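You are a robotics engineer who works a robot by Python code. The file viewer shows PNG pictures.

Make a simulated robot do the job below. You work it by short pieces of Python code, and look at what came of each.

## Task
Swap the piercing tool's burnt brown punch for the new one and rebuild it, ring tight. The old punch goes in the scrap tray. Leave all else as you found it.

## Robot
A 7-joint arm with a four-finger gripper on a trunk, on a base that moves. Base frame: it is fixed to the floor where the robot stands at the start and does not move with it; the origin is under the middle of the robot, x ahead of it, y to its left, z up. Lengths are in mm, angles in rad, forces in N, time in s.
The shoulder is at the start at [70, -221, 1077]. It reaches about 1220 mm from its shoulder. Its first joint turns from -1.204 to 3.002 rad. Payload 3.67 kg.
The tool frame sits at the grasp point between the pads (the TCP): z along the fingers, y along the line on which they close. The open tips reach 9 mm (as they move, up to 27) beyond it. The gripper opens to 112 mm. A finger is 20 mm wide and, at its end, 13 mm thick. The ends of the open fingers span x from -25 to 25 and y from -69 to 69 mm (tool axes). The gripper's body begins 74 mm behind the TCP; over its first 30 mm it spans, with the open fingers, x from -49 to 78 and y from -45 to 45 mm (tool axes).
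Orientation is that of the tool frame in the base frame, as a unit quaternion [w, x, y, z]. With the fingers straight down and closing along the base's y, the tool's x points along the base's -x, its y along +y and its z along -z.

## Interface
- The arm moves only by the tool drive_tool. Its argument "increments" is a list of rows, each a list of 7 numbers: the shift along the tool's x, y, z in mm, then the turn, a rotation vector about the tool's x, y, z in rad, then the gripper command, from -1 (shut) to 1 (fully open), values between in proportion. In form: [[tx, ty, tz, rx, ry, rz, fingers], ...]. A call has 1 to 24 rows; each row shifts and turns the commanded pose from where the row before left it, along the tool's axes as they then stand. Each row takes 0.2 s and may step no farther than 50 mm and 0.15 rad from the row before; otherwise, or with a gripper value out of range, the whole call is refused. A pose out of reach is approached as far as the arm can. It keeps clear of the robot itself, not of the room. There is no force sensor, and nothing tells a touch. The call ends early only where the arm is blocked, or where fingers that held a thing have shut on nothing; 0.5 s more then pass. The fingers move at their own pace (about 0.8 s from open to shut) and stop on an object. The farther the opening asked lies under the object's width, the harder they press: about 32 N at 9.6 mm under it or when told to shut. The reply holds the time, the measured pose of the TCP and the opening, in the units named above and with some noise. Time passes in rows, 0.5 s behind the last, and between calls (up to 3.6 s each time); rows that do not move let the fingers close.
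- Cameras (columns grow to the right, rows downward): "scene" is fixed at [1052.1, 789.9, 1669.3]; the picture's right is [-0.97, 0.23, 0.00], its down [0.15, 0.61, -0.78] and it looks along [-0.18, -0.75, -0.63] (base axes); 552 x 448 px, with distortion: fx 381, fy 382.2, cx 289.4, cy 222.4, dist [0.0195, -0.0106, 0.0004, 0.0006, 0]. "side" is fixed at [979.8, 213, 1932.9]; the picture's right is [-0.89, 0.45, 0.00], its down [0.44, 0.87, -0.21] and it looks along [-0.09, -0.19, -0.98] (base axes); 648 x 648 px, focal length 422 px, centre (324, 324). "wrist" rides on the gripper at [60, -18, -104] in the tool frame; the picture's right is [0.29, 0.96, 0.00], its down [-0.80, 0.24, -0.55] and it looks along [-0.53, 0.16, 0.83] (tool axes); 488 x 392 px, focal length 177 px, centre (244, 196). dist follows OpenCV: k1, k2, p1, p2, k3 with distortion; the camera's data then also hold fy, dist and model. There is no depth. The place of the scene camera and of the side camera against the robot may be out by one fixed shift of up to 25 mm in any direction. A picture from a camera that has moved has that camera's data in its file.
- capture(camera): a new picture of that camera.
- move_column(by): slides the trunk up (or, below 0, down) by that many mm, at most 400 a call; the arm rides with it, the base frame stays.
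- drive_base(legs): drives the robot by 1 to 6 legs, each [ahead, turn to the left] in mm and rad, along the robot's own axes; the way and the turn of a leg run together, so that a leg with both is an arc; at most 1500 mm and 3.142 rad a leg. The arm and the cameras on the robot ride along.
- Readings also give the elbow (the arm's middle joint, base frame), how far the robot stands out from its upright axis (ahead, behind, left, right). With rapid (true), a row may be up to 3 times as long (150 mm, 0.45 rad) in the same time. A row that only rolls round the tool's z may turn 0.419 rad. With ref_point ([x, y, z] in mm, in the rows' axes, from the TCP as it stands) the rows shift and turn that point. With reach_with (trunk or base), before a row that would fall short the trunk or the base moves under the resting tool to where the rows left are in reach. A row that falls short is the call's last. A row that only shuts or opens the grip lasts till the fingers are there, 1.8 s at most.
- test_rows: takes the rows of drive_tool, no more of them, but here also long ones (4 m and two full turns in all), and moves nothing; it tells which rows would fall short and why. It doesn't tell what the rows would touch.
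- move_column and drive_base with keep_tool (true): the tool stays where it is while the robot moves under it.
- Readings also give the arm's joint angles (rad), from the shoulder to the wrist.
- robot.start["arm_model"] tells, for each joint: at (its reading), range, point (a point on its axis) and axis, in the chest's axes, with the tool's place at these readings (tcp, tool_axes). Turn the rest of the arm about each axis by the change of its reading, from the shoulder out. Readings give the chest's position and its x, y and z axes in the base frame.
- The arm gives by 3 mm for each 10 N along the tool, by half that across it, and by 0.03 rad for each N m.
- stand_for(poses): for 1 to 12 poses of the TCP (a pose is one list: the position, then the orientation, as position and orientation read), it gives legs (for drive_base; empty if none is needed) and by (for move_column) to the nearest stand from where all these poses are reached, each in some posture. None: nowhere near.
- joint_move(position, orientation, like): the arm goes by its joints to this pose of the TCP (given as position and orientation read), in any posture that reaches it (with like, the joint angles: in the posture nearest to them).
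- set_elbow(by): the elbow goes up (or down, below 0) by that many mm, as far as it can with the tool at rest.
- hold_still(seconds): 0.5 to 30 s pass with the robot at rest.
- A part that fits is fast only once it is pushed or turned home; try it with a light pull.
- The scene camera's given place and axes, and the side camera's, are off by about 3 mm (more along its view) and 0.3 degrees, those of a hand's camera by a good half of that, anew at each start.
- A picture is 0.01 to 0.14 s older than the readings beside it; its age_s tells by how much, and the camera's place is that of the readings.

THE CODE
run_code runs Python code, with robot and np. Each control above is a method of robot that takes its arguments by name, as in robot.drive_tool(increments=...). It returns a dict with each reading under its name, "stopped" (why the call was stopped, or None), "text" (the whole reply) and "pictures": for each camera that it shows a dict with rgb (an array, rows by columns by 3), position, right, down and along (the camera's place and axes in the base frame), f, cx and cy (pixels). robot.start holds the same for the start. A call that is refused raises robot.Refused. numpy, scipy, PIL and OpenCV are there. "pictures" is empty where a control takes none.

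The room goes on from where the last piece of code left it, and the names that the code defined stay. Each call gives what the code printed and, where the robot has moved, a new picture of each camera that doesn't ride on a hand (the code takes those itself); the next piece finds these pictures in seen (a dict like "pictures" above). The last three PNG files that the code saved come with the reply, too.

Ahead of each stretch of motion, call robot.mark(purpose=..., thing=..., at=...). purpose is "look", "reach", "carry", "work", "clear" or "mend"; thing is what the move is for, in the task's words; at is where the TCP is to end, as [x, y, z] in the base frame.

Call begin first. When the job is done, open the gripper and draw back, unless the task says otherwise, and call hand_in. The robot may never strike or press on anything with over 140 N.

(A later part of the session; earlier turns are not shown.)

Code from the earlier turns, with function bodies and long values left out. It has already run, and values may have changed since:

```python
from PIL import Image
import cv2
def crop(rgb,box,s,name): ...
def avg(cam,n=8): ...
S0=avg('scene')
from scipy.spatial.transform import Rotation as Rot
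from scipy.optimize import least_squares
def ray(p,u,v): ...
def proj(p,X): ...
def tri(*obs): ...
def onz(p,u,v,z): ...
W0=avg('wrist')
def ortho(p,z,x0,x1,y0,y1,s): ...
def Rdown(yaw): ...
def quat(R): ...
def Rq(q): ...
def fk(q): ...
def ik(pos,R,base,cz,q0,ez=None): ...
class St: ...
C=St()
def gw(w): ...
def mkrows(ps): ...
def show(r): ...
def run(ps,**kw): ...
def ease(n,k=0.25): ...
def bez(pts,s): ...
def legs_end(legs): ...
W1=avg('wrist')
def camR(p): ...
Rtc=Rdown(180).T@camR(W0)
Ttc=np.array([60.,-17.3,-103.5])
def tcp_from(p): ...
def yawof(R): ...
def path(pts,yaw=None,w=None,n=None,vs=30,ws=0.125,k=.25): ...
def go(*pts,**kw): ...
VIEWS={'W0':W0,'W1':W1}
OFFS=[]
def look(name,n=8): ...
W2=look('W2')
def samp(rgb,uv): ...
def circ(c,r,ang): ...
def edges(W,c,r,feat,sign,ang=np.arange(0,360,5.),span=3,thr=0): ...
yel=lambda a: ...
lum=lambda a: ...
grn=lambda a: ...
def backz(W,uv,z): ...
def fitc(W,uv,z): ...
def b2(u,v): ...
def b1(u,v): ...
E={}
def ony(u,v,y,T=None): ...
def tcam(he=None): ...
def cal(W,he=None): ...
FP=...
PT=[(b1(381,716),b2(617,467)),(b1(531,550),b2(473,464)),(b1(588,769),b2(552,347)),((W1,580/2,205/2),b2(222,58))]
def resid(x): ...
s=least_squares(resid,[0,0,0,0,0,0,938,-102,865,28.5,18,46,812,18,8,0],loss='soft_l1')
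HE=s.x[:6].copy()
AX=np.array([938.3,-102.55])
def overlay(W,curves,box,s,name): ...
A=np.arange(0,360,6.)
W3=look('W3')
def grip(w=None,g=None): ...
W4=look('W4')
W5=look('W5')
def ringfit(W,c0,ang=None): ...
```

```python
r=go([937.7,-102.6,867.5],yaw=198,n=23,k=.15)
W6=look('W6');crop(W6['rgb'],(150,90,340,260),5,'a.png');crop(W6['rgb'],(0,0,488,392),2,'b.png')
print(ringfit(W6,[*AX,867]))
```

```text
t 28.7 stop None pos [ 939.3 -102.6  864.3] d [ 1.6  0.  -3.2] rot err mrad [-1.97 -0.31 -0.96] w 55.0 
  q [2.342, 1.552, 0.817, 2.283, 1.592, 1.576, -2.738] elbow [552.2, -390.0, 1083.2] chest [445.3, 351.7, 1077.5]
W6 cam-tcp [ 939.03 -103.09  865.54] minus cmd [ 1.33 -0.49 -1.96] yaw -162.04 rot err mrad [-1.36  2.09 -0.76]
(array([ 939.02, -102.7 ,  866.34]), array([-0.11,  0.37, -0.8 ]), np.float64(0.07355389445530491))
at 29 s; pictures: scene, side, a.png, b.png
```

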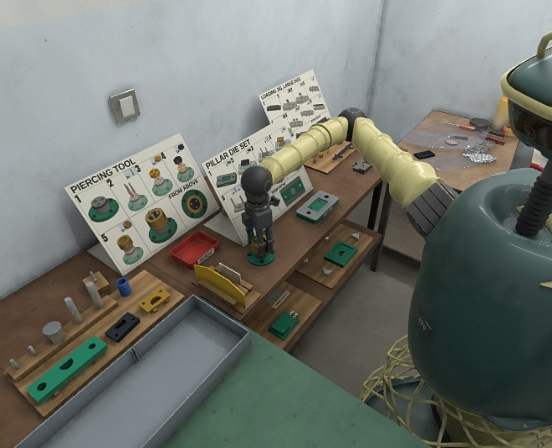

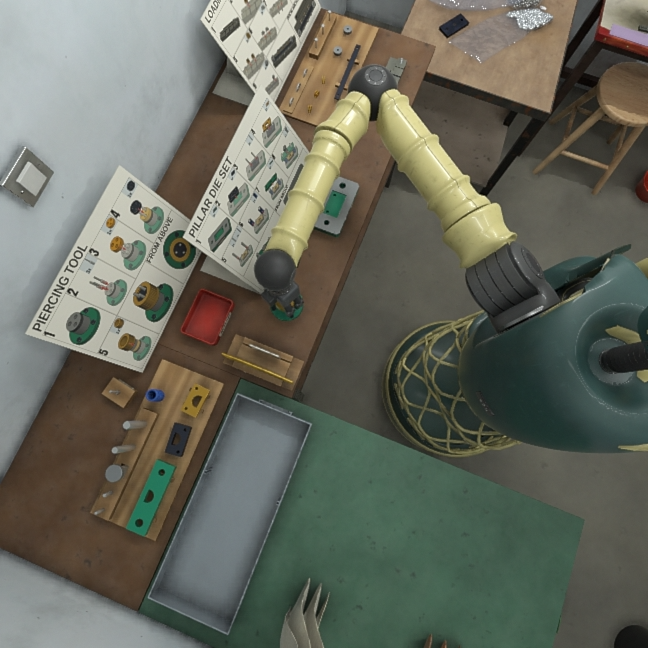

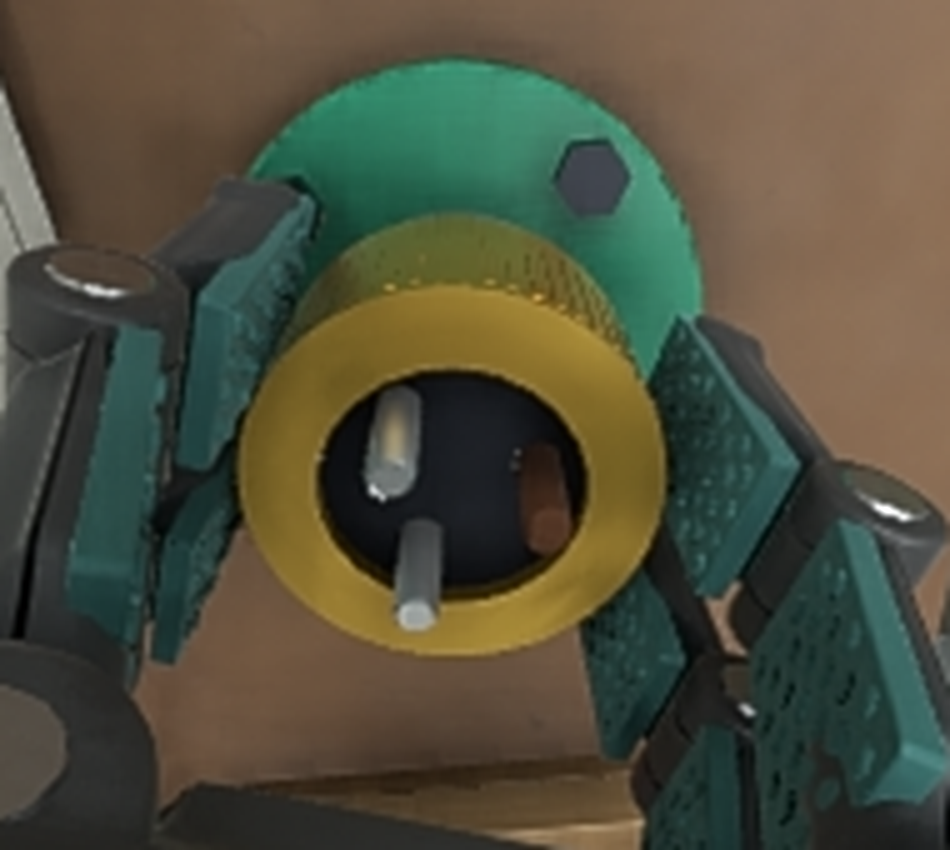

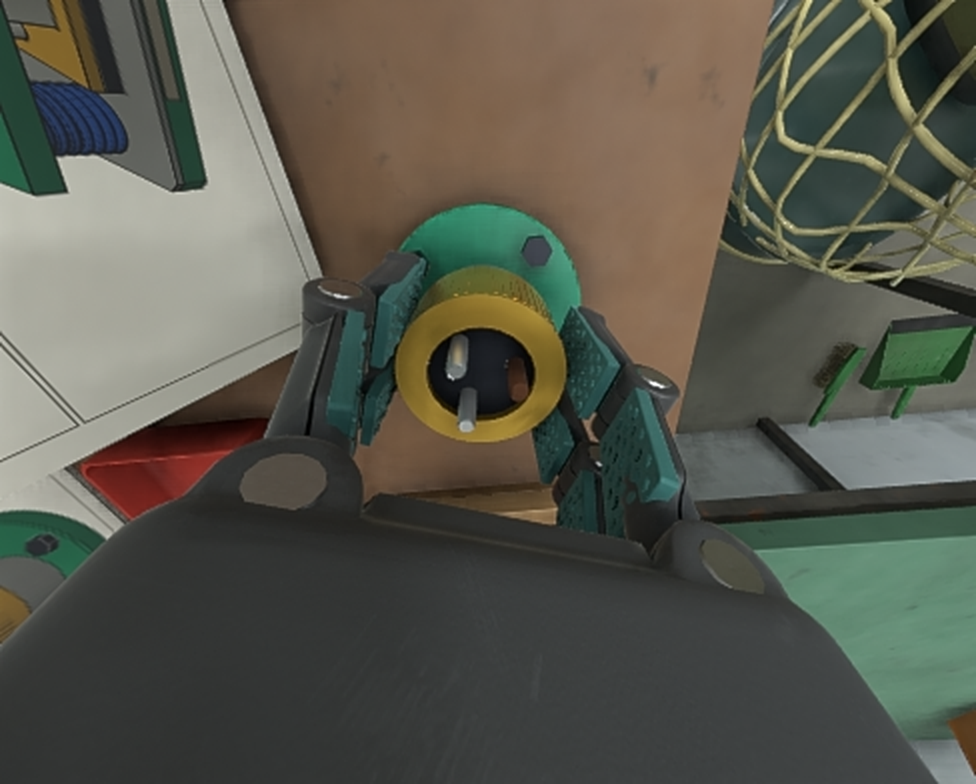

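```python
_mk=mkrows
def mkrows(ps): return [[round(v,6)+0.0 for v in row] for row in _mk(ps)]
def roll(p,y0,y1,g,step=.36,k=.2):
    n=int(np.ceil(abs(np.radians(y1-y0))/step*1.15))
    return [(np.array(p,float),Rdown(y0+(y1-y0)*s),g) for s in ease(n,k)]
robot.mark(purpose='work',thing='ring of the piercing tool',at=[938.3,-102.5,868])
p=np.array([937.7,-102.6,864.5])
ps=[(p,Rdown(198),gw(74)),(p,Rdown(198),gw(74))]+roll(p,198,-122,gw(74),step=.4)+[(p,Rdown(-122),-1)]
print(len(ps),np.abs(mkrows(ps)).max(0))
r=run(ps);C.yaw=-122
W7=look('W7');print(ringfit(W7,[*AX,867]))
r=go([937.7,-102.6,869],yaw=38,n=23,k=.15)
W8=look('W8');crop(W8['rgb'],(150,90,340,260),5,'a.png');print(ringfit(W8,[*AX,868]))
```

```text
20 [0.   0.   3.   0.   0.   0.38 1.  ]
t 33.8 stop None pos [ 938.6 -103.3  865.9] d [ 0.9 -0.7  1.4] rot err mrad [ 3.69 -2.53 -4.5 ] w 54.8 
  q [2.393, 1.555, 0.77, 2.283, 1.593, 1.574, 2.847] elbow [549.5, -388.9, 1083.9] chest [444.8, 352.0, 1077.5]
W7 cam-tcp [ 939.16 -103.04  866.18] minus cmd [ 1.46 -0.44  1.68] yaw -122.27 rot err mrad [ 0.84 -1.47 -4.7 ]
(array([ 939.16, -102.4 ,  865.84]), array([-0.55,  0.34,  0.33]), np.float64(0.06789714936740232))
t 38.8 stop None pos [ 938.2 -102.9  868. ] d [ 0.5 -0.3 -1. ] rot err mrad [ 3.78  1.3  -1.39] w 54.8 
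  q [2.412, 1.553, 0.752, 2.283, 1.595, 1.578, 0.051] elbow [550.9, -387.6, 1081.5] chest [445.2, 352.0, 1077.5]
W8 cam-tcp [ 936.89 -100.91  866.8 ] minus cmd [-0.81  1.69 -2.2 ] yaw 38.01 rot err mrad [4.56 0.92 0.21]
(array([ 936.78, -101.27,  866.66]), array([-0.3 ,  0.22,  0.14]), np.float64(0.09152491570644372))
at 39 s; pictures: scene, side, a.png
```

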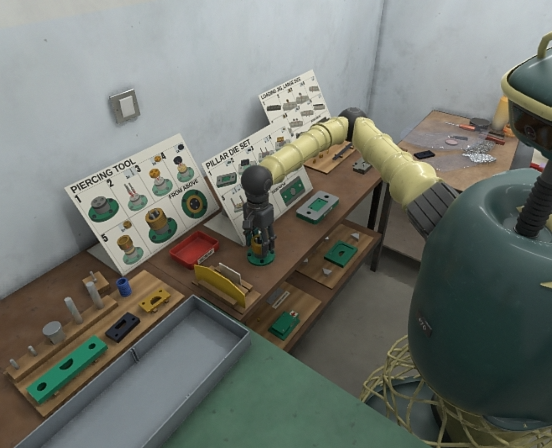

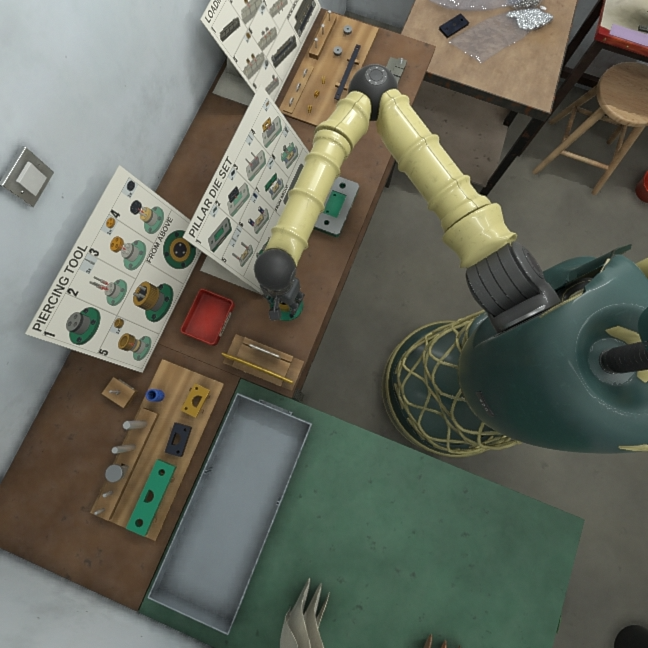

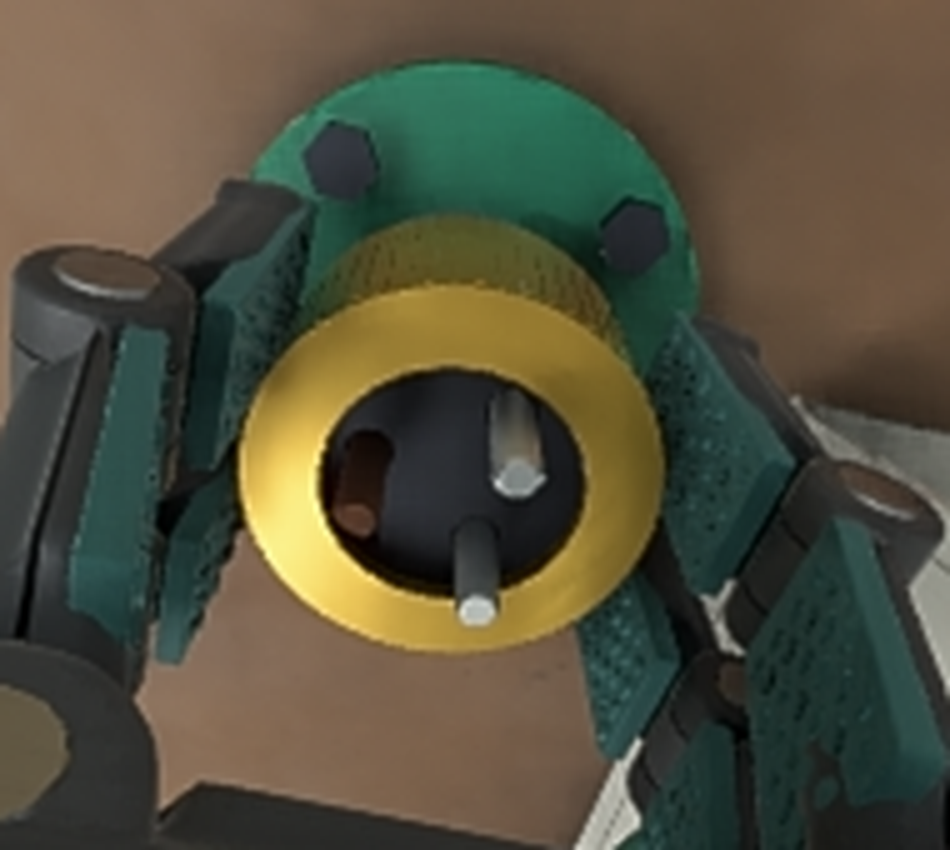

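```python
r=go([937.9,-102.6,872],yaw=198,n=23,k=.15)
W9=look('W9');crop(W9['rgb'],(150,90,340,260),5,'a.png');print(ringfit(W9,[*AX,869]))
```

```text
t 43.6 stop None pos [ 937.4 -102.2  867.8] d [-0.5  0.4 -4.2] rot err mrad [ 1.66  2.29 -2.93] w 54.4 
  q [2.429, 1.552, 0.737, 2.283, 1.597, 1.581, -2.737] elbow [551.7, -387.8, 1085.5] chest [445.9, 353.4, 1076.6]
W9 cam-tcp [ 938.15 -102.12  867.21] minus cmd [ 0.25  0.48 -4.79] yaw -162.19 rot err mrad [-1.29  0.82 -3.4 ]
(array([ 938.46, -101.62,  866.74]), array([-0.45,  0.38,  0.47]), np.float64(0.07325561322410934))
at 44 s; pictures: scene, side, a.png
```

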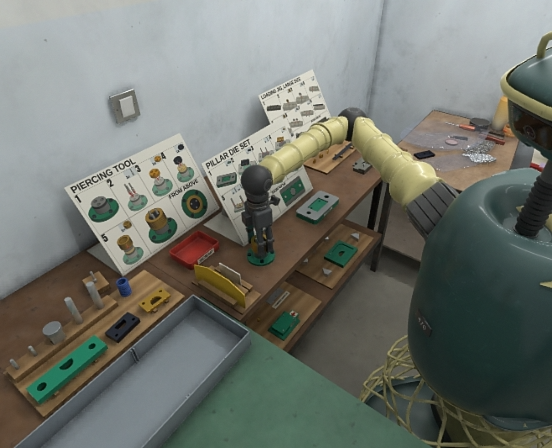

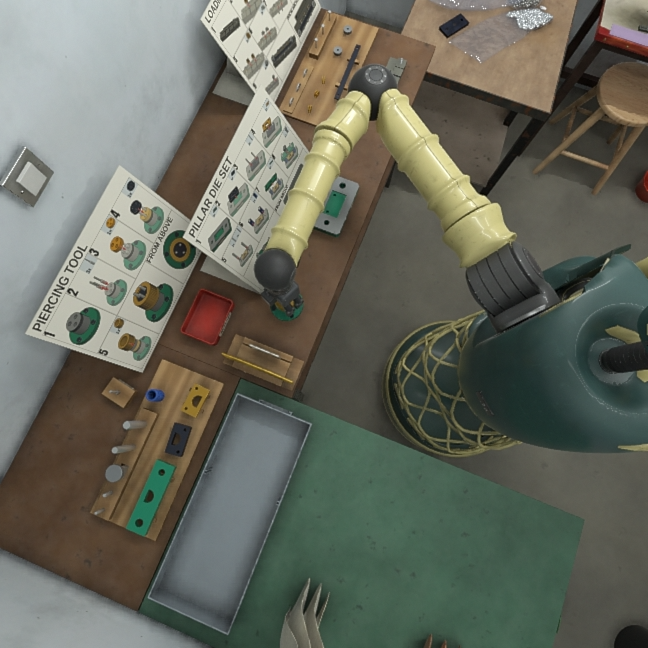

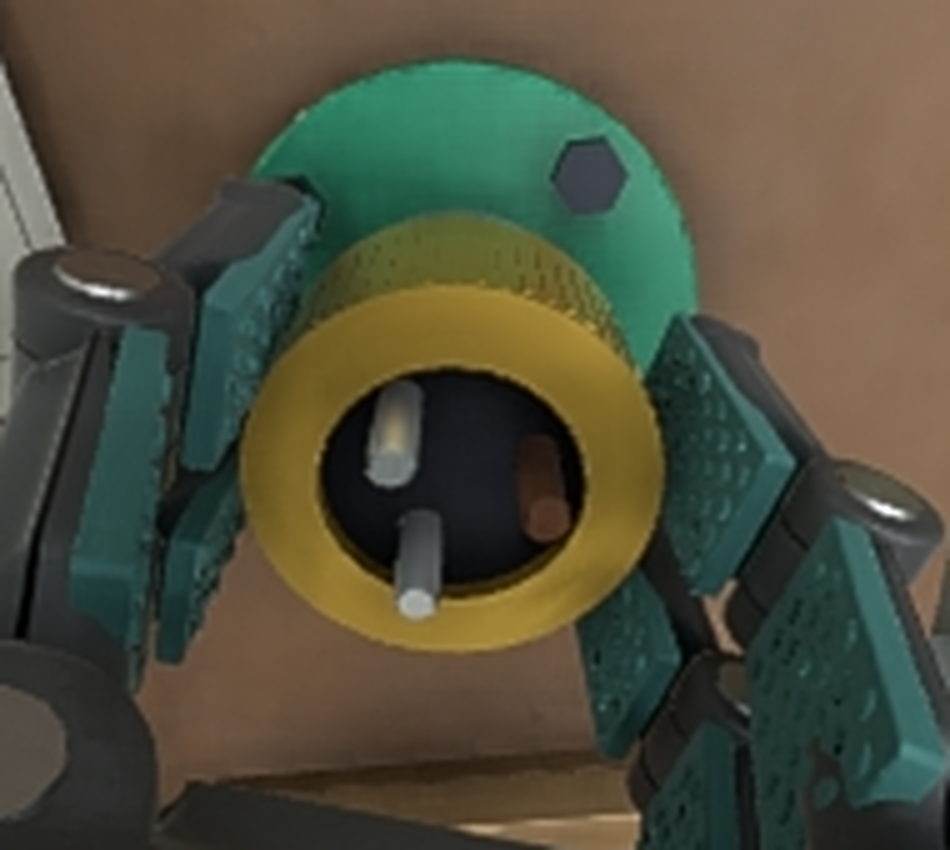

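```python
robot.mark(purpose='work',thing='ring of the piercing tool',at=[938.3,-102.5,870])
p=np.array([937.9,-102.6,866.5])
ps=[(p,Rdown(198),-1),(p,Rdown(198),gw(74))]+roll(p,198,-122,gw(74),step=.4)+[(p,Rdown(-122),-1)]
r=run(ps);C.yaw=-122
W10=look('W10');print(ringfit(W10,[*AX,867]))
r=go([937.9,-102.6,872.5],yaw=38,n=23,k=.15)
W11=look('W11');crop(W11['rgb'],(150,90,340,260),5,'a.png');print(ringfit(W11,[*AX,869]))
```

```text
t 49.0 stop None pos [ 937.6 -102.7  867.1] d [-0.3 -0.1  0.6] rot err mrad [ 2.53  3.69 -4.5 ] w 55.1 
  q [2.457, 1.55, 0.703, 2.279, 1.599, 1.576, 2.847] elbow [551.7, -387.8, 1085.5] chest [446.1, 352.8, 1077.0]
W10 cam-tcp [ 938.61 -102.74  867.05] minus cmd [ 0.71 -0.14  0.55] yaw -122.34 rot err mrad [ 2.06  4.51 -5.88]
(array([ 938.66, -102.12,  867.71]), array([-0.54,  0.3 , -0.66]), np.float64(0.06986705541003069))
t 53.9 stop None pos [ 938.5 -103.2  868.2] d [ 0.6 -0.6 -4.3] rot err mrad [-0.59 -4.43 -9.6 ] w 54.7 
  q [2.471, 1.552, 0.695, 2.286, 1.593, 1.578, 0.063] elbow [551.7, -387.8, 1085.5] chest [446.5, 352.0, 1076.1]
W11 cam-tcp [ 937.56 -100.37  868.09] minus cmd [-0.34  2.23 -4.41] yaw 37.52 rot err mrad [-0.05 -2.97 -8.32]
(array([ 937.5 , -100.73,  868.76]), array([-0.26,  0.25, -0.67]), np.float64(0.08968573802261659))
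at 54 s; pictures: scene, side, a.png
```

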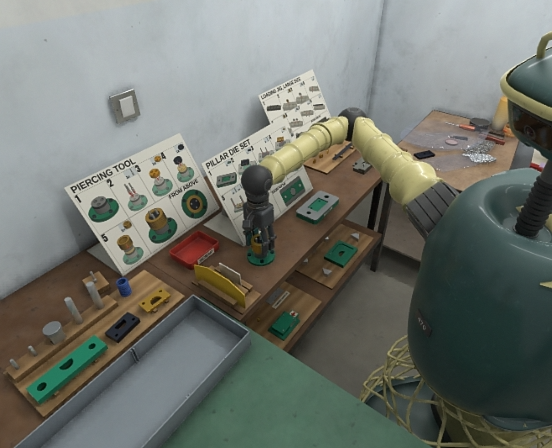

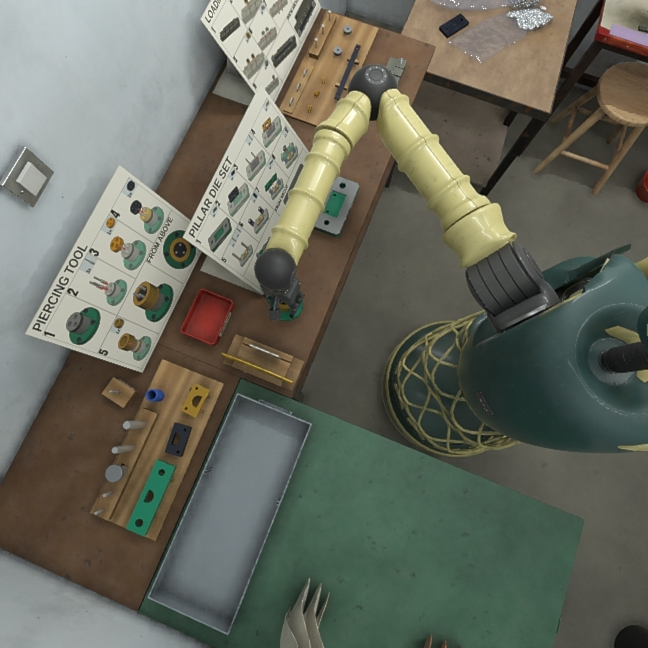

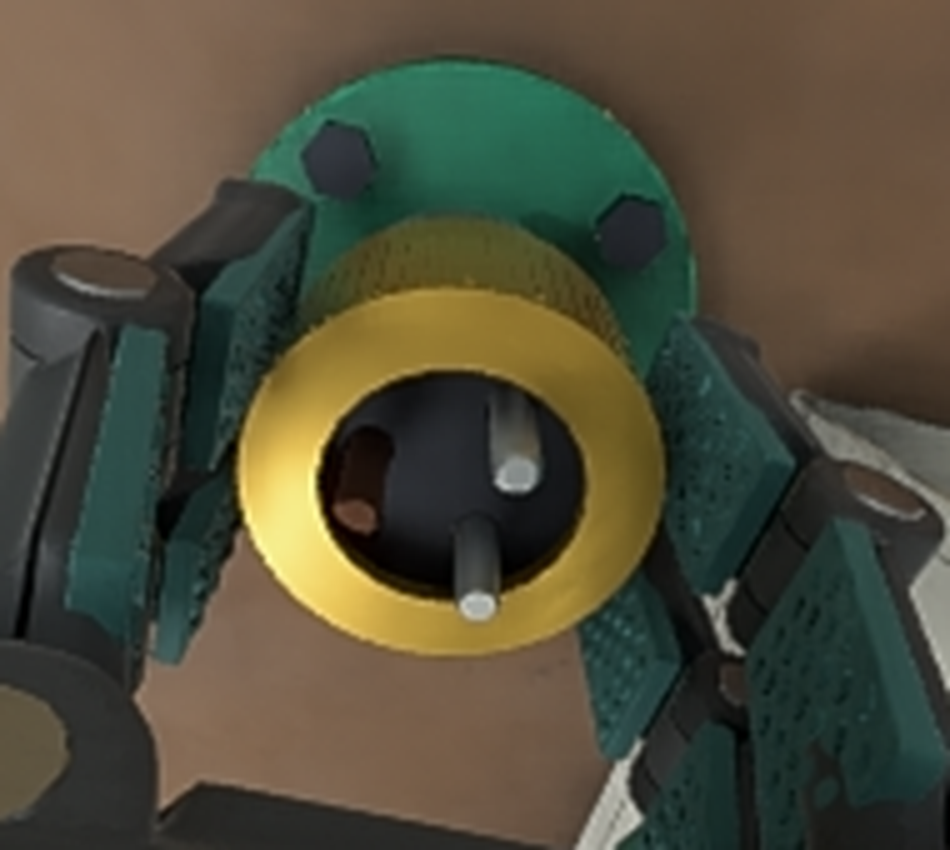

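```python
r=run(roll(C.p,38,198,-1,step=.25));C.yaw=198
W12=look('W12');crop(W12['rgb'],(150,90,340,260),5,'a.png');print(ringfit(W12,[*AX,870]))
```

```text
t 56.9 stop None pos [ 938.7 -103.2  868.9] d [ 0.8 -0.6 -3.6] rot err mrad [ 1.66  2.29 -2.93] w 54.7 
  q [2.48, 1.548, 0.686, 2.283, 1.6, 1.58, -2.738] elbow [551.8, -388.4, 1084.7] chest [446.0, 352.3, 1076.2]
W12 cam-tcp [ 937.79 -102.72  868.5 ] minus cmd [-0.11 -0.12 -4.  ] yaw -162.16 rot err mrad [ 0.23  4.09 -2.75]
(array([ 938.13, -102.29,  868.74]), array([-0.46,  0.31, -0.24]), np.float64(0.06588931418088606))
at 57 s; pictures: scene, side, a.png
```

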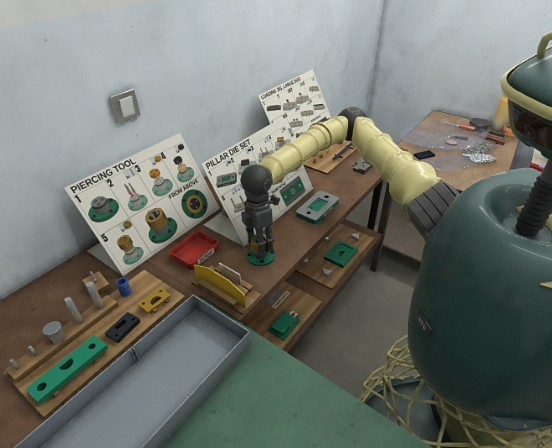

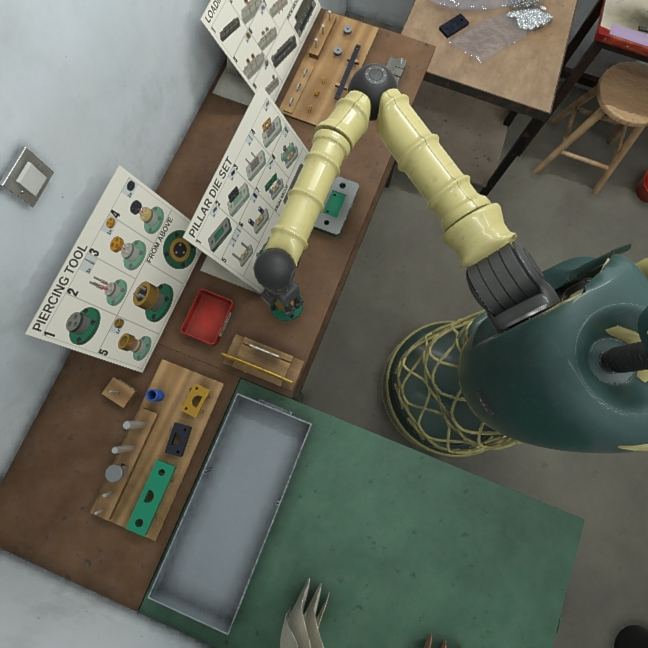

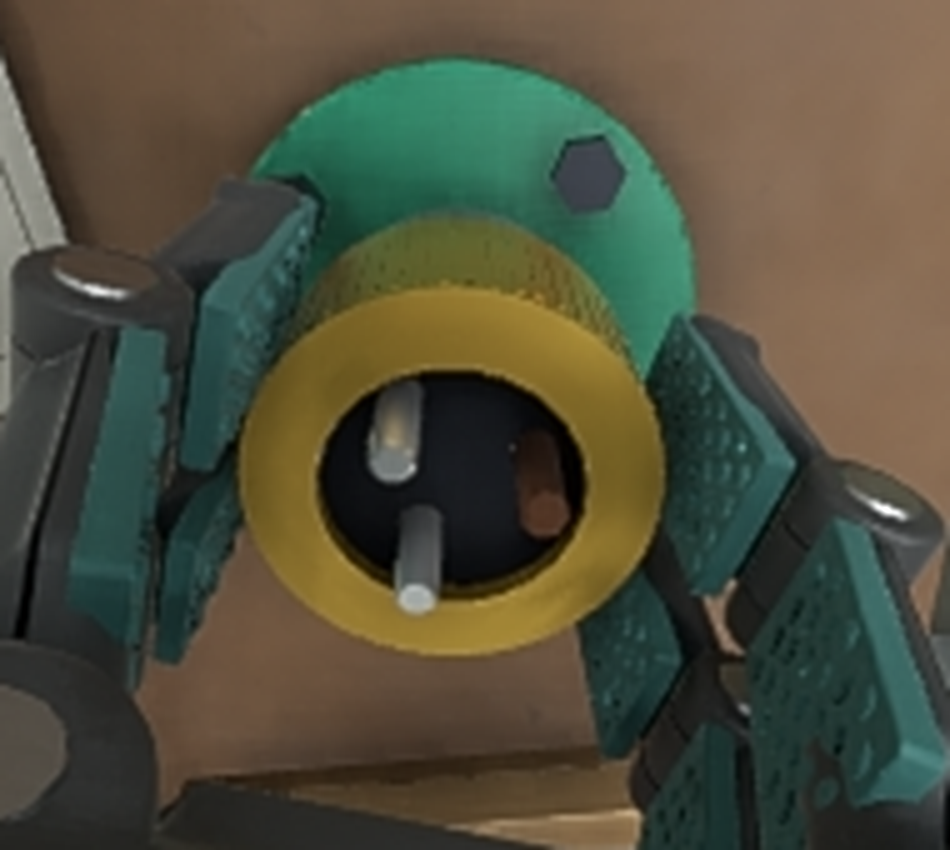

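```python
robot.mark(purpose='work',thing='ring of the piercing tool',at=[938.3,-102.5,873])
p=np.array([937.9,-102.6,868.5])
ps=[(p,Rdown(198),-1),(p,Rdown(198),gw(74))]+roll(p,198,-122,gw(74),step=.4)+[(p,Rdown(-122),-1)]
r=run(ps);C.yaw=-122
W13=look('W13');print(ringfit(W13,[*AX,869]))
p=np.array([937.9,-102.6,873.5])
r=run([(p,Rdown(-117),-1)]+roll(p,-117,38,-1,step=.25));C.yaw=38
W14=look('W14');crop(W14['rgb'],(150,90,340,260),5,'a.png');print(ringfit(W14,[*AX,871]))
```

```text
t 62.2 stop None pos [ 938.8 -103.1  869.1] d [ 0.9 -0.5  0.6] rot err mrad [ 4.47  0.19 -1.79] w 55.2 
  q [2.501, 1.553, 0.665, 2.281, 1.6, 1.576, 2.843] elbow [549.4, -387.2, 1086.2] chest [445.9, 353.7, 1077.6]
W13 cam-tcp [ 937.84 -101.13  870.01] minus cmd [-0.06  1.47  1.51] yaw -122.22 rot err mrad [ 4.68 -1.75 -3.85]
(array([ 937.67, -100.76,  870.09]), array([-0.23,  0.34, -0.08]), np.float64(0.07099736293472958))
t 65.4 stop None pos [ 936.6 -101.   872. ] d [-1.3  1.6 -1.5] rot err mrad [ 6.91  4.49 -1.39] w 55.2 
  q [2.512, 1.55, 0.663, 2.281, 1.613, 1.583, 0.051] elbow [551.2, -386.8, 1085.7] chest [445.8, 353.4, 1077.6]
W14 cam-tcp [ 936.33 -100.19  873.37] minus cmd [-1.57  2.41 -0.13] yaw 37.87 rot err mrad [ 9.62  4.17 -2.2 ]
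(array([ 936.25, -100.58,  873.3 ]), array([-0.3 ,  0.26,  0.06]), np.float64(0.16342837124656384))
at 65 s; pictures: scene, side, a.png
```

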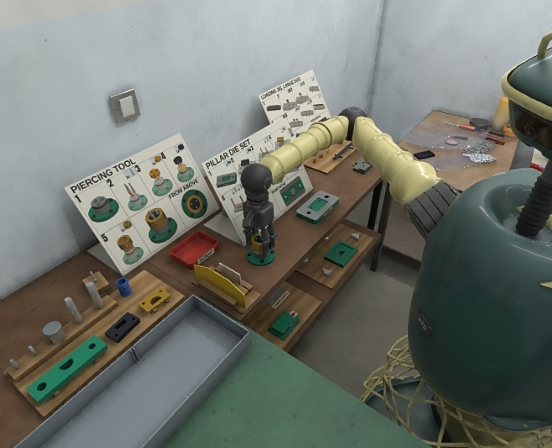

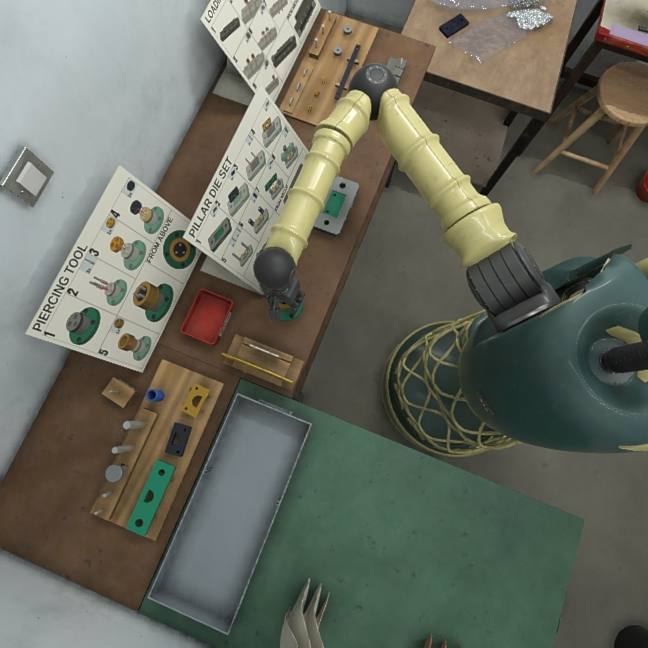

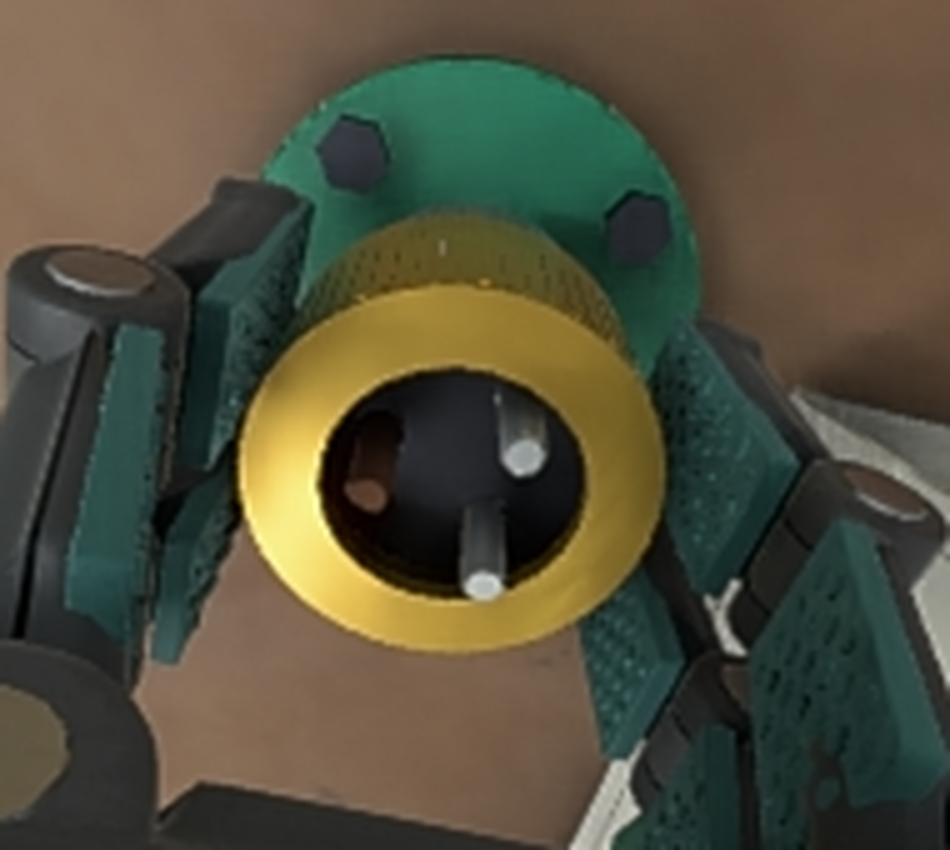

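```python
def ortho(p,z,x0,x1,y0,y1,s):
    xs=x0+(np.arange(int((x1-x0)*s))+.5)/s;ys=y1-(np.arange(int((y1-y0)*s))+.5)/s
    X,Y=np.meshgrid(xs,ys);uv=proj(p,np.stack([X.ravel(),Y.ravel(),np.full(X.size,z)],1)).astype(np.float32)-.5
    return cv2.remap(np.asarray(p['rgb']),uv[:,0].reshape(X.shape),uv[:,1].reshape(X.shape),cv2.INTER_CUBIC)
def gridded(p,z,x0,x1,y0,y1,s,st,name=None):
    im=ortho(p,z,x0,x1,y0,y1,s).copy()
    for x in np.arange(np.ceil(x0/st)*st,x1,st):
        cv2.putText(im,str(int(x)),(int((x-x0)*s)+2,12),0,.4,(255,255,0))
        for y in np.arange(np.ceil(y0/st)*st,y1,st):
            cv2.drawMarker(im,(int((x-x0)*s),int((y1-y)*s)),(255,255,255),0,5)
            cv2.putText(im,str(int(y)),(2,int((y1-y)*s)-2),0,.4,(255,255,0))
    if name:Image.fromarray(im).save(name)
    return im
gridded(cal(W1),799,700,1200,-320,60,2,50,'a.png');gridded(cal(W2),799,750,1250,-320,60,2,50,'b.png')
print('stain',tri((cal(W1),405/2,146/2),(cal(W2),150+537/6,90+648/6),(cal(W5),404/2,69/2)))
print('card',tri((cal(W1),580/2,205/2),(cal(W2),150+222/6,90+58/6),(cal(W3),150+96/5,90+107/5)))
print('card back',tri((cal(W1),843/2,117/2),(cal(W5),919/2,413/2)))
overlay(cal(W3),[circ([938.52,-100.78,864.64],28.85,A),circ([938.52,-100.78,864.64-33],28.85,A),circ([938.52,-100.78,864.64-57],46.4,A),circ([938.52,-100.78,864.64-65],46.4,A)],(180,90,300,230),8,'c.png')
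print(np.mean(OFFS,0),np.std(OFFS,0))
```

```text
stain (array([966.15, -13.75, 796.18]), [1.7, 0.6, 2.2])
card (array([ 984.66, -155.98,  804.68]), [1.2, 1.0, 1.4])
card back (array([1111.96, -301.62,  800.4 ]), [1.1, 1.1])
[  59.89  -17.8  -103.93] [0.95 1.22 0.84]
at 65 s; pictures: a.png, b.png, c.png
```

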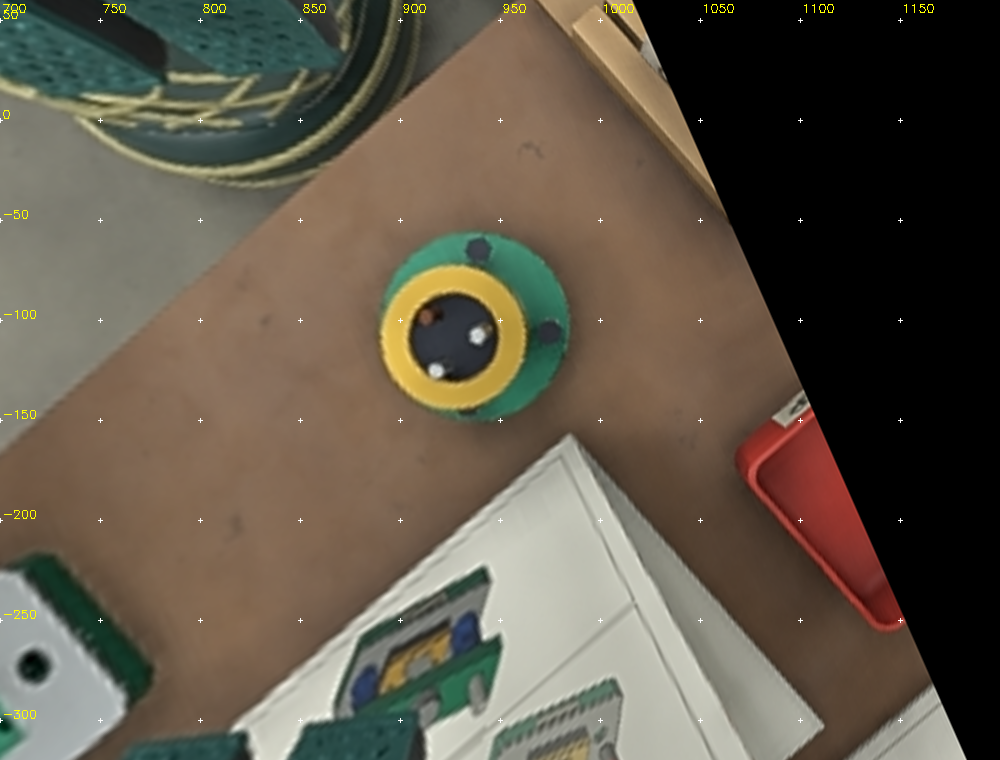

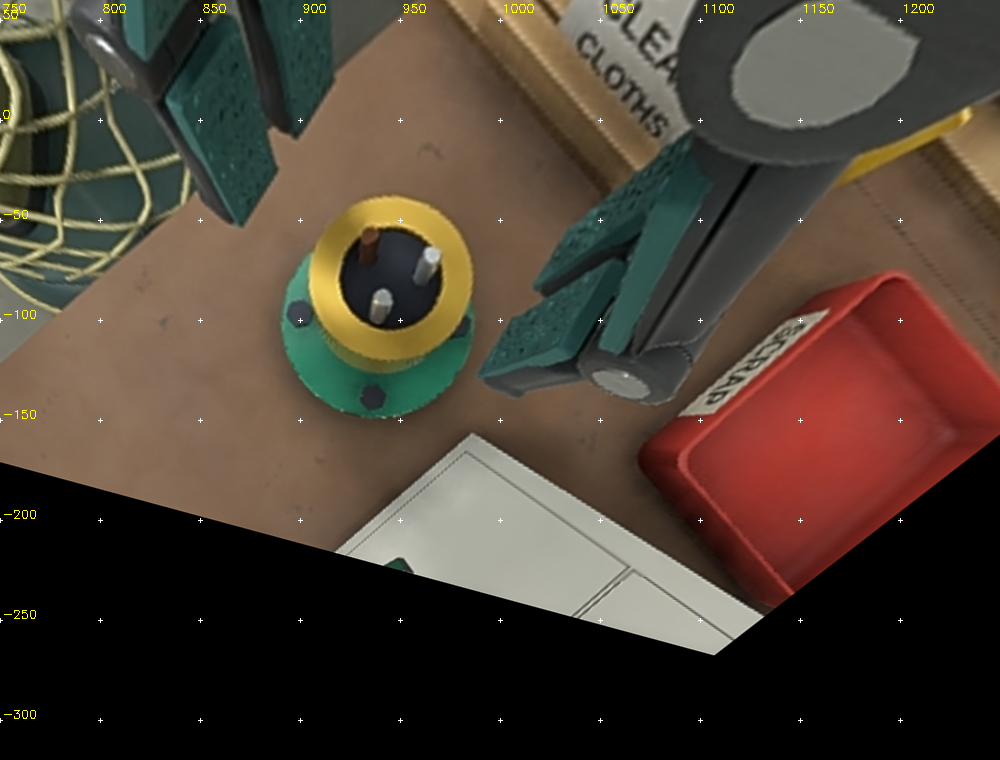

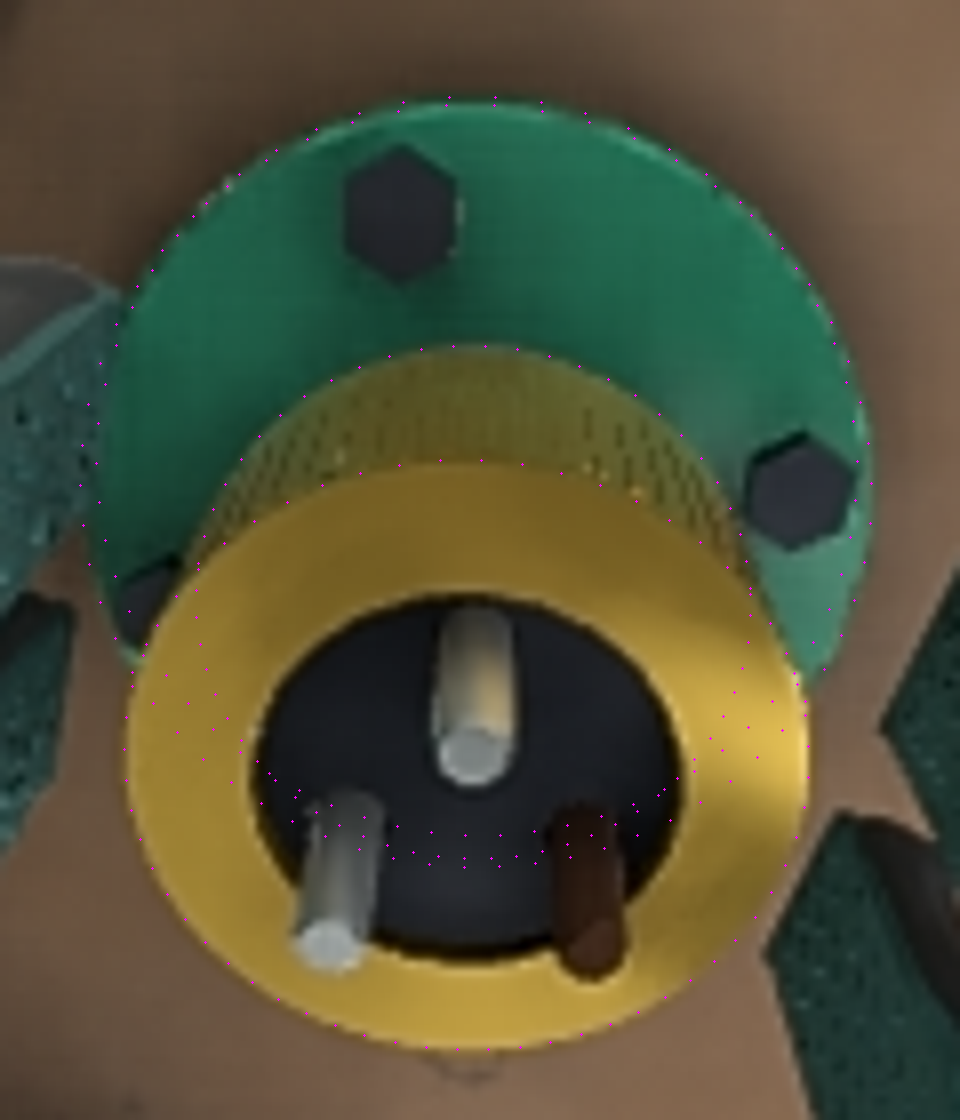

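```python
def spl(pts,yaw=None,w=None,n=None,vs=28,k=.3,rad=25,yr=(0,1),gs=0.):
    # polyline with rounded corners, eased; yaw turns within the fraction yr of the way, grip changes from fraction gs
    yaw=C.yaw if yaw is None else yaw;g=C.g if w is None else gw(w)
    P_=[C.p]+[np.array(p,float) for p in pts];B=[P_[0]]
    for a,b,c in zip(P_,P_[1:],P_[2:]):
        r1=min(rad,np.linalg.norm(a-b)*.5);r2=min(rad,np.linalg.norm(c-b)*.5)
        p1=b+(a-b)/np.linalg.norm(a-b)*r1;p2=b+(c-b)/np.linalg.norm(c-b)*r2
        B+=[bez([p1,b,p2],s) for s in np.linspace(0,1,15)]
    B=np.array(B+[P_[-1]]);L=np.r_[0,np.cumsum(np.linalg.norm(np.diff(B,axis=0),axis=1)+1e-9)]
    n=n or max(2,int(np.ceil(L[-1]/vs)))
    while True:
        out=[]
        for s in ease(n,k):
            u=np.clip((s-yr[0])/(yr[1]-yr[0]),0,1)
            out.append((np.array([np.interp(s*L[-1],L,B[:,i]) for i in range(3)]),Rdown(C.yaw+(yaw-C.yaw)*u),g if s>=gs else C.g))
        rw=np.array(mkrows(out))
        if np.linalg.norm(rw[:,:3],axis=1).max()<48 and np.linalg.norm(rw[:,3:6],axis=1).max()<.148:return out,yaw
        n+=1
def via(*pts,**kw):
    ps,yaw=spl(pts,**kw);r=run(ps);C.yaw=yaw;return r
RP=np.array([1042,-91.])
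robot.mark(purpose='carry',thing='ring of the piercing tool',at=[1042,-91,832])
r=via([938.3,-102.6,940],[*RP,940],[*RP,831.5],vs=14,rad=20,yaw=40)
W15=look('W15');crop(W15['rgb'],(0,0,488,392),2,'a.png');print(ringfit(W15,[*RP,833]))
S=avg('scene',4);crop(S['rgb'],(200,215,300,295),10,'b.png')
```

```text
t 69.8 stop None pos [1040.5  -90.4  830.8] d [-1.5  0.6 -0.7] rot err mrad [ 5.64  2.05 -4.01] w 55.2 
  q [2.241, 1.285, 0.749, 2.072, 1.649, 1.335, -0.002] elbow [657.9, -360.4, 1161.2] chest [445.9, 353.4, 1078.0]
W15 cam-tcp [1039.96  -88.35  830.81] minus cmd [-2.04  2.65 -0.69] yaw 39.74 rot err mrad [ 8.79  1.63 -4.5 ]
(array([1039.93,  -88.83,  830.8 ]), array([-0.33,  0.35,  0.  ]), np.float64(0.1818055526223894))
at 70 s; pictures: scene, side, a.png, b.png
```

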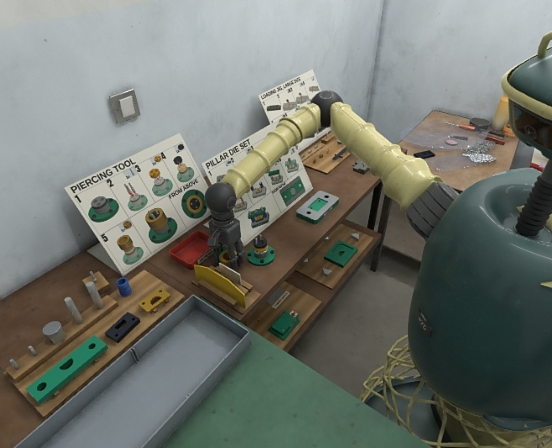

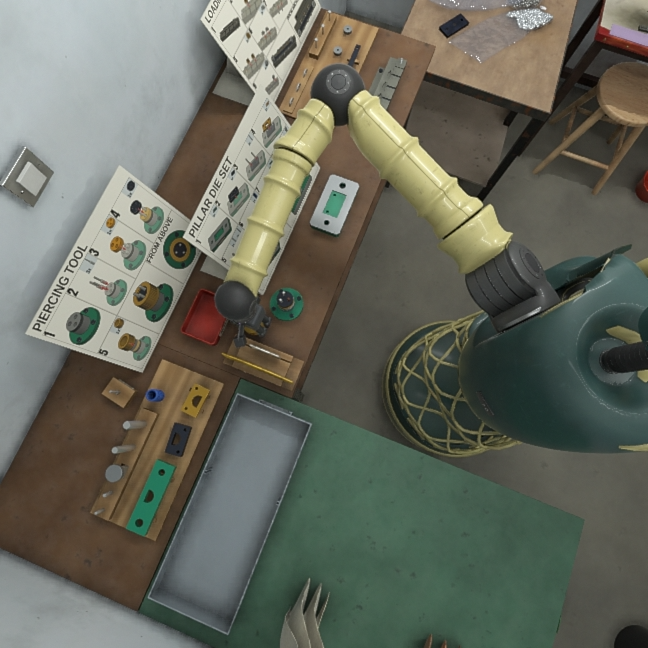

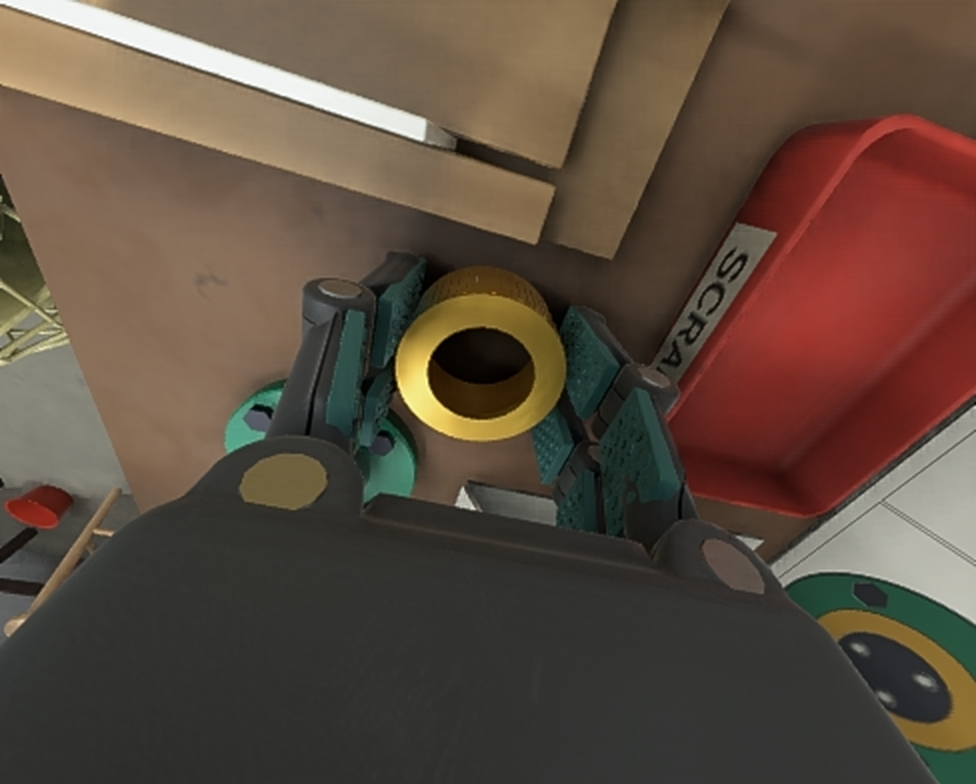

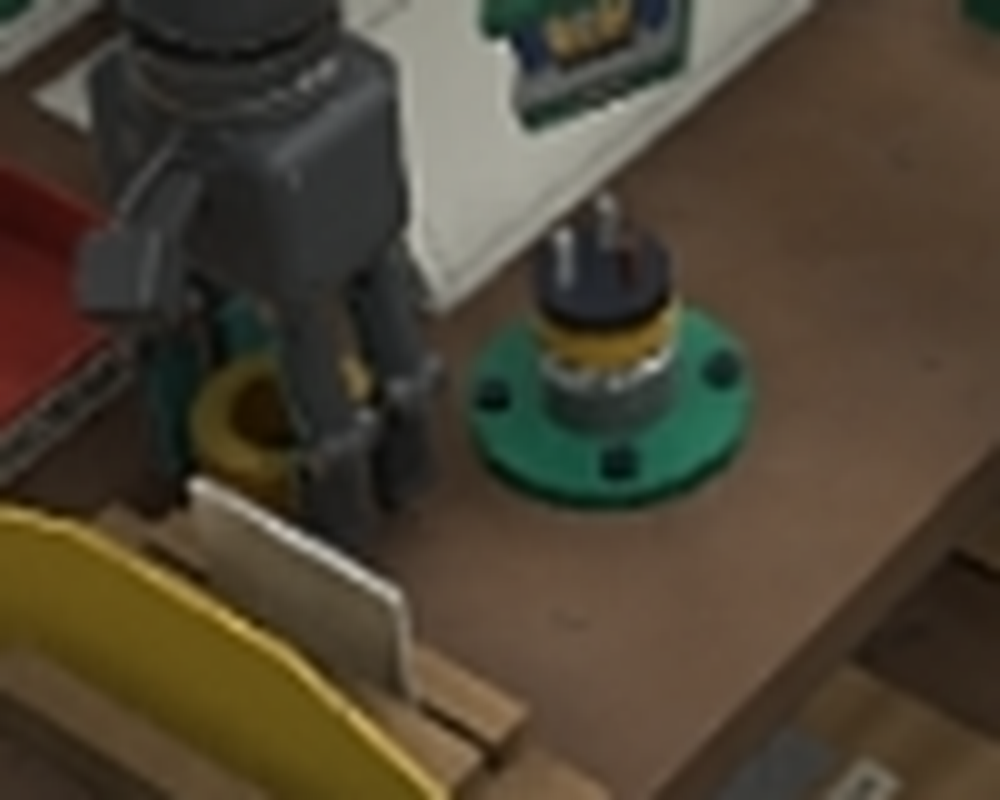

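```python
def shifted(W,d):
    o=dict(W);o['tcp']=W['tcp']+d;return cal(o)
from scipy.ndimage import gaussian_filter
def patch(W,z,c,h=16,s=2):
    a=np.log(lum(ortho(W,z,c[0]-h,c[0]+h,c[1]-h,c[1]+h,s).astype(float))+1);a=gaussian_filter(a,1.5)-gaussian_filter(a,8);return a.astype(np.float32)
def match(A_,B_):
    m=cv2.matchTemplate(B_,A_,cv2.TM_CCOEFF_NORMED);i,j=np.unravel_index(m.argmax(),m.shape)
    if not(0<i<m.shape[0]-1 and 0<j<m.shape[1]-1):return np.array([np.nan,np.nan]),0
    di=.5*(m[i-1,j]-m[i+1,j])/(m[i-1,j]-2*m[i,j]+m[i+1,j]);dj=.5*(m[i,j-1]-m[i,j+1])/(m[i,j-1]-2*m[i,j]+m[i,j+1])
    return np.array([j+dj-(m.shape[1]-1)/2,-(i+di-(m.shape[0]-1)/2)]),m.max()
c=np.array([966,-14.]);ref=patch(cal(W5),799,c,12);obs=[]
for nm in ('W1','W2','W5','W8','W11','W14','W15'):
    W=cal(VIEWS[nm]);d,sc=match(ref,patch(W,799,c,20));print(nm,d/2,sc,W['position']);obs.append((W,*proj(W,[*(c+d/2),799])[0]))
print(tri(*obs))
```

```text
W1 [ 0.83 -2.36] 0.95512795 [ 984.28  -77.04 1124.48]
W2 [ 0.5 -3.1] 0.9535254 [ 921.58 -158.32 1019.19]
W5 [-0.56 -0.85] 0.24959669 [974.84 -51.24 968.09]
W8 [-1.35 -1.4 ] 0.35977185 [974.73 -52.15 970.48]
W11 [-0.52 -0.89] 0.41159028 [975.42 -51.46 971.69]
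W14 [-0.61 -0.75] 0.6072819 [974.63 -52.05 977.17]
W15 [0.36 0.55] 0.9597738 [1076.37  -38.91  934.67]
(array([965.68, -14.83, 797.5 ]), [1.6, 1.6, 0.4, 1.1, 0.4, 0.5, 1.6])
at 70 s; pictures: none, as the robot has not moved
```

```python
r=go([*RP,829],n=1)
W16=look('W16')
robot.mark(purpose='reach',thing='black plate of the piercing tool',at=[938.3,-102.3,912])
ps=[(C.p.copy(),C.R.copy(),gw(68))];g0=C.g;C.g=gw(68)
p2,_=spl([[*RP,918],[939.3,-103.8,918]],vs=20,rad=30);C.g=g0
r=run(ps+p2)
W17=look('W17');crop(W17['rgb'],(0,0,488,392),2,'a.png');crop(W17['rgb'],(190,85,300,195),9,'b.png')
S1=avg('scene',12);crop(S1['rgb'],(236,225,286,275),18,'c.png')
```

```text
t 70.2 stop None pos [1041.3  -90.2  829. ] d [-0.7  0.8  0. ] rot err mrad [ 3.76  1.37 -6.57] w 55.2 
  q [2.239, 1.283, 0.747, 2.073, 1.648, 1.332, 0.002] elbow [656.8, -360.9, 1162.6] chest [445.8, 353.5, 1078.0]
W16 cam-tcp [1039.71  -89.48  829.94] minus cmd [-2.29  1.52  0.94] yaw 39.77 rot err mrad [ 4.8   2.34 -4.  ]
t 73.0 stop None pos [ 938.9 -103.4  919.1] d [-0.4  0.4  1.1] rot err mrad [ 2.56 -1.2  -2.13] w 68.1 
  q [2.477, 1.543, 0.801, 2.271, 1.676, 1.656, 0.019] elbow [555.3, -385.9, 1091.8] chest [445.6, 353.4, 1078.0]
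W17 cam-tcp [ 938.46 -101.76  918.42] minus cmd [-0.84  2.04  0.42] yaw 39.86 rot err mrad [ 4.62 -1.21 -2.4 ]
at 73 s; pictures: scene, side, a.png, b.png, c.png
```

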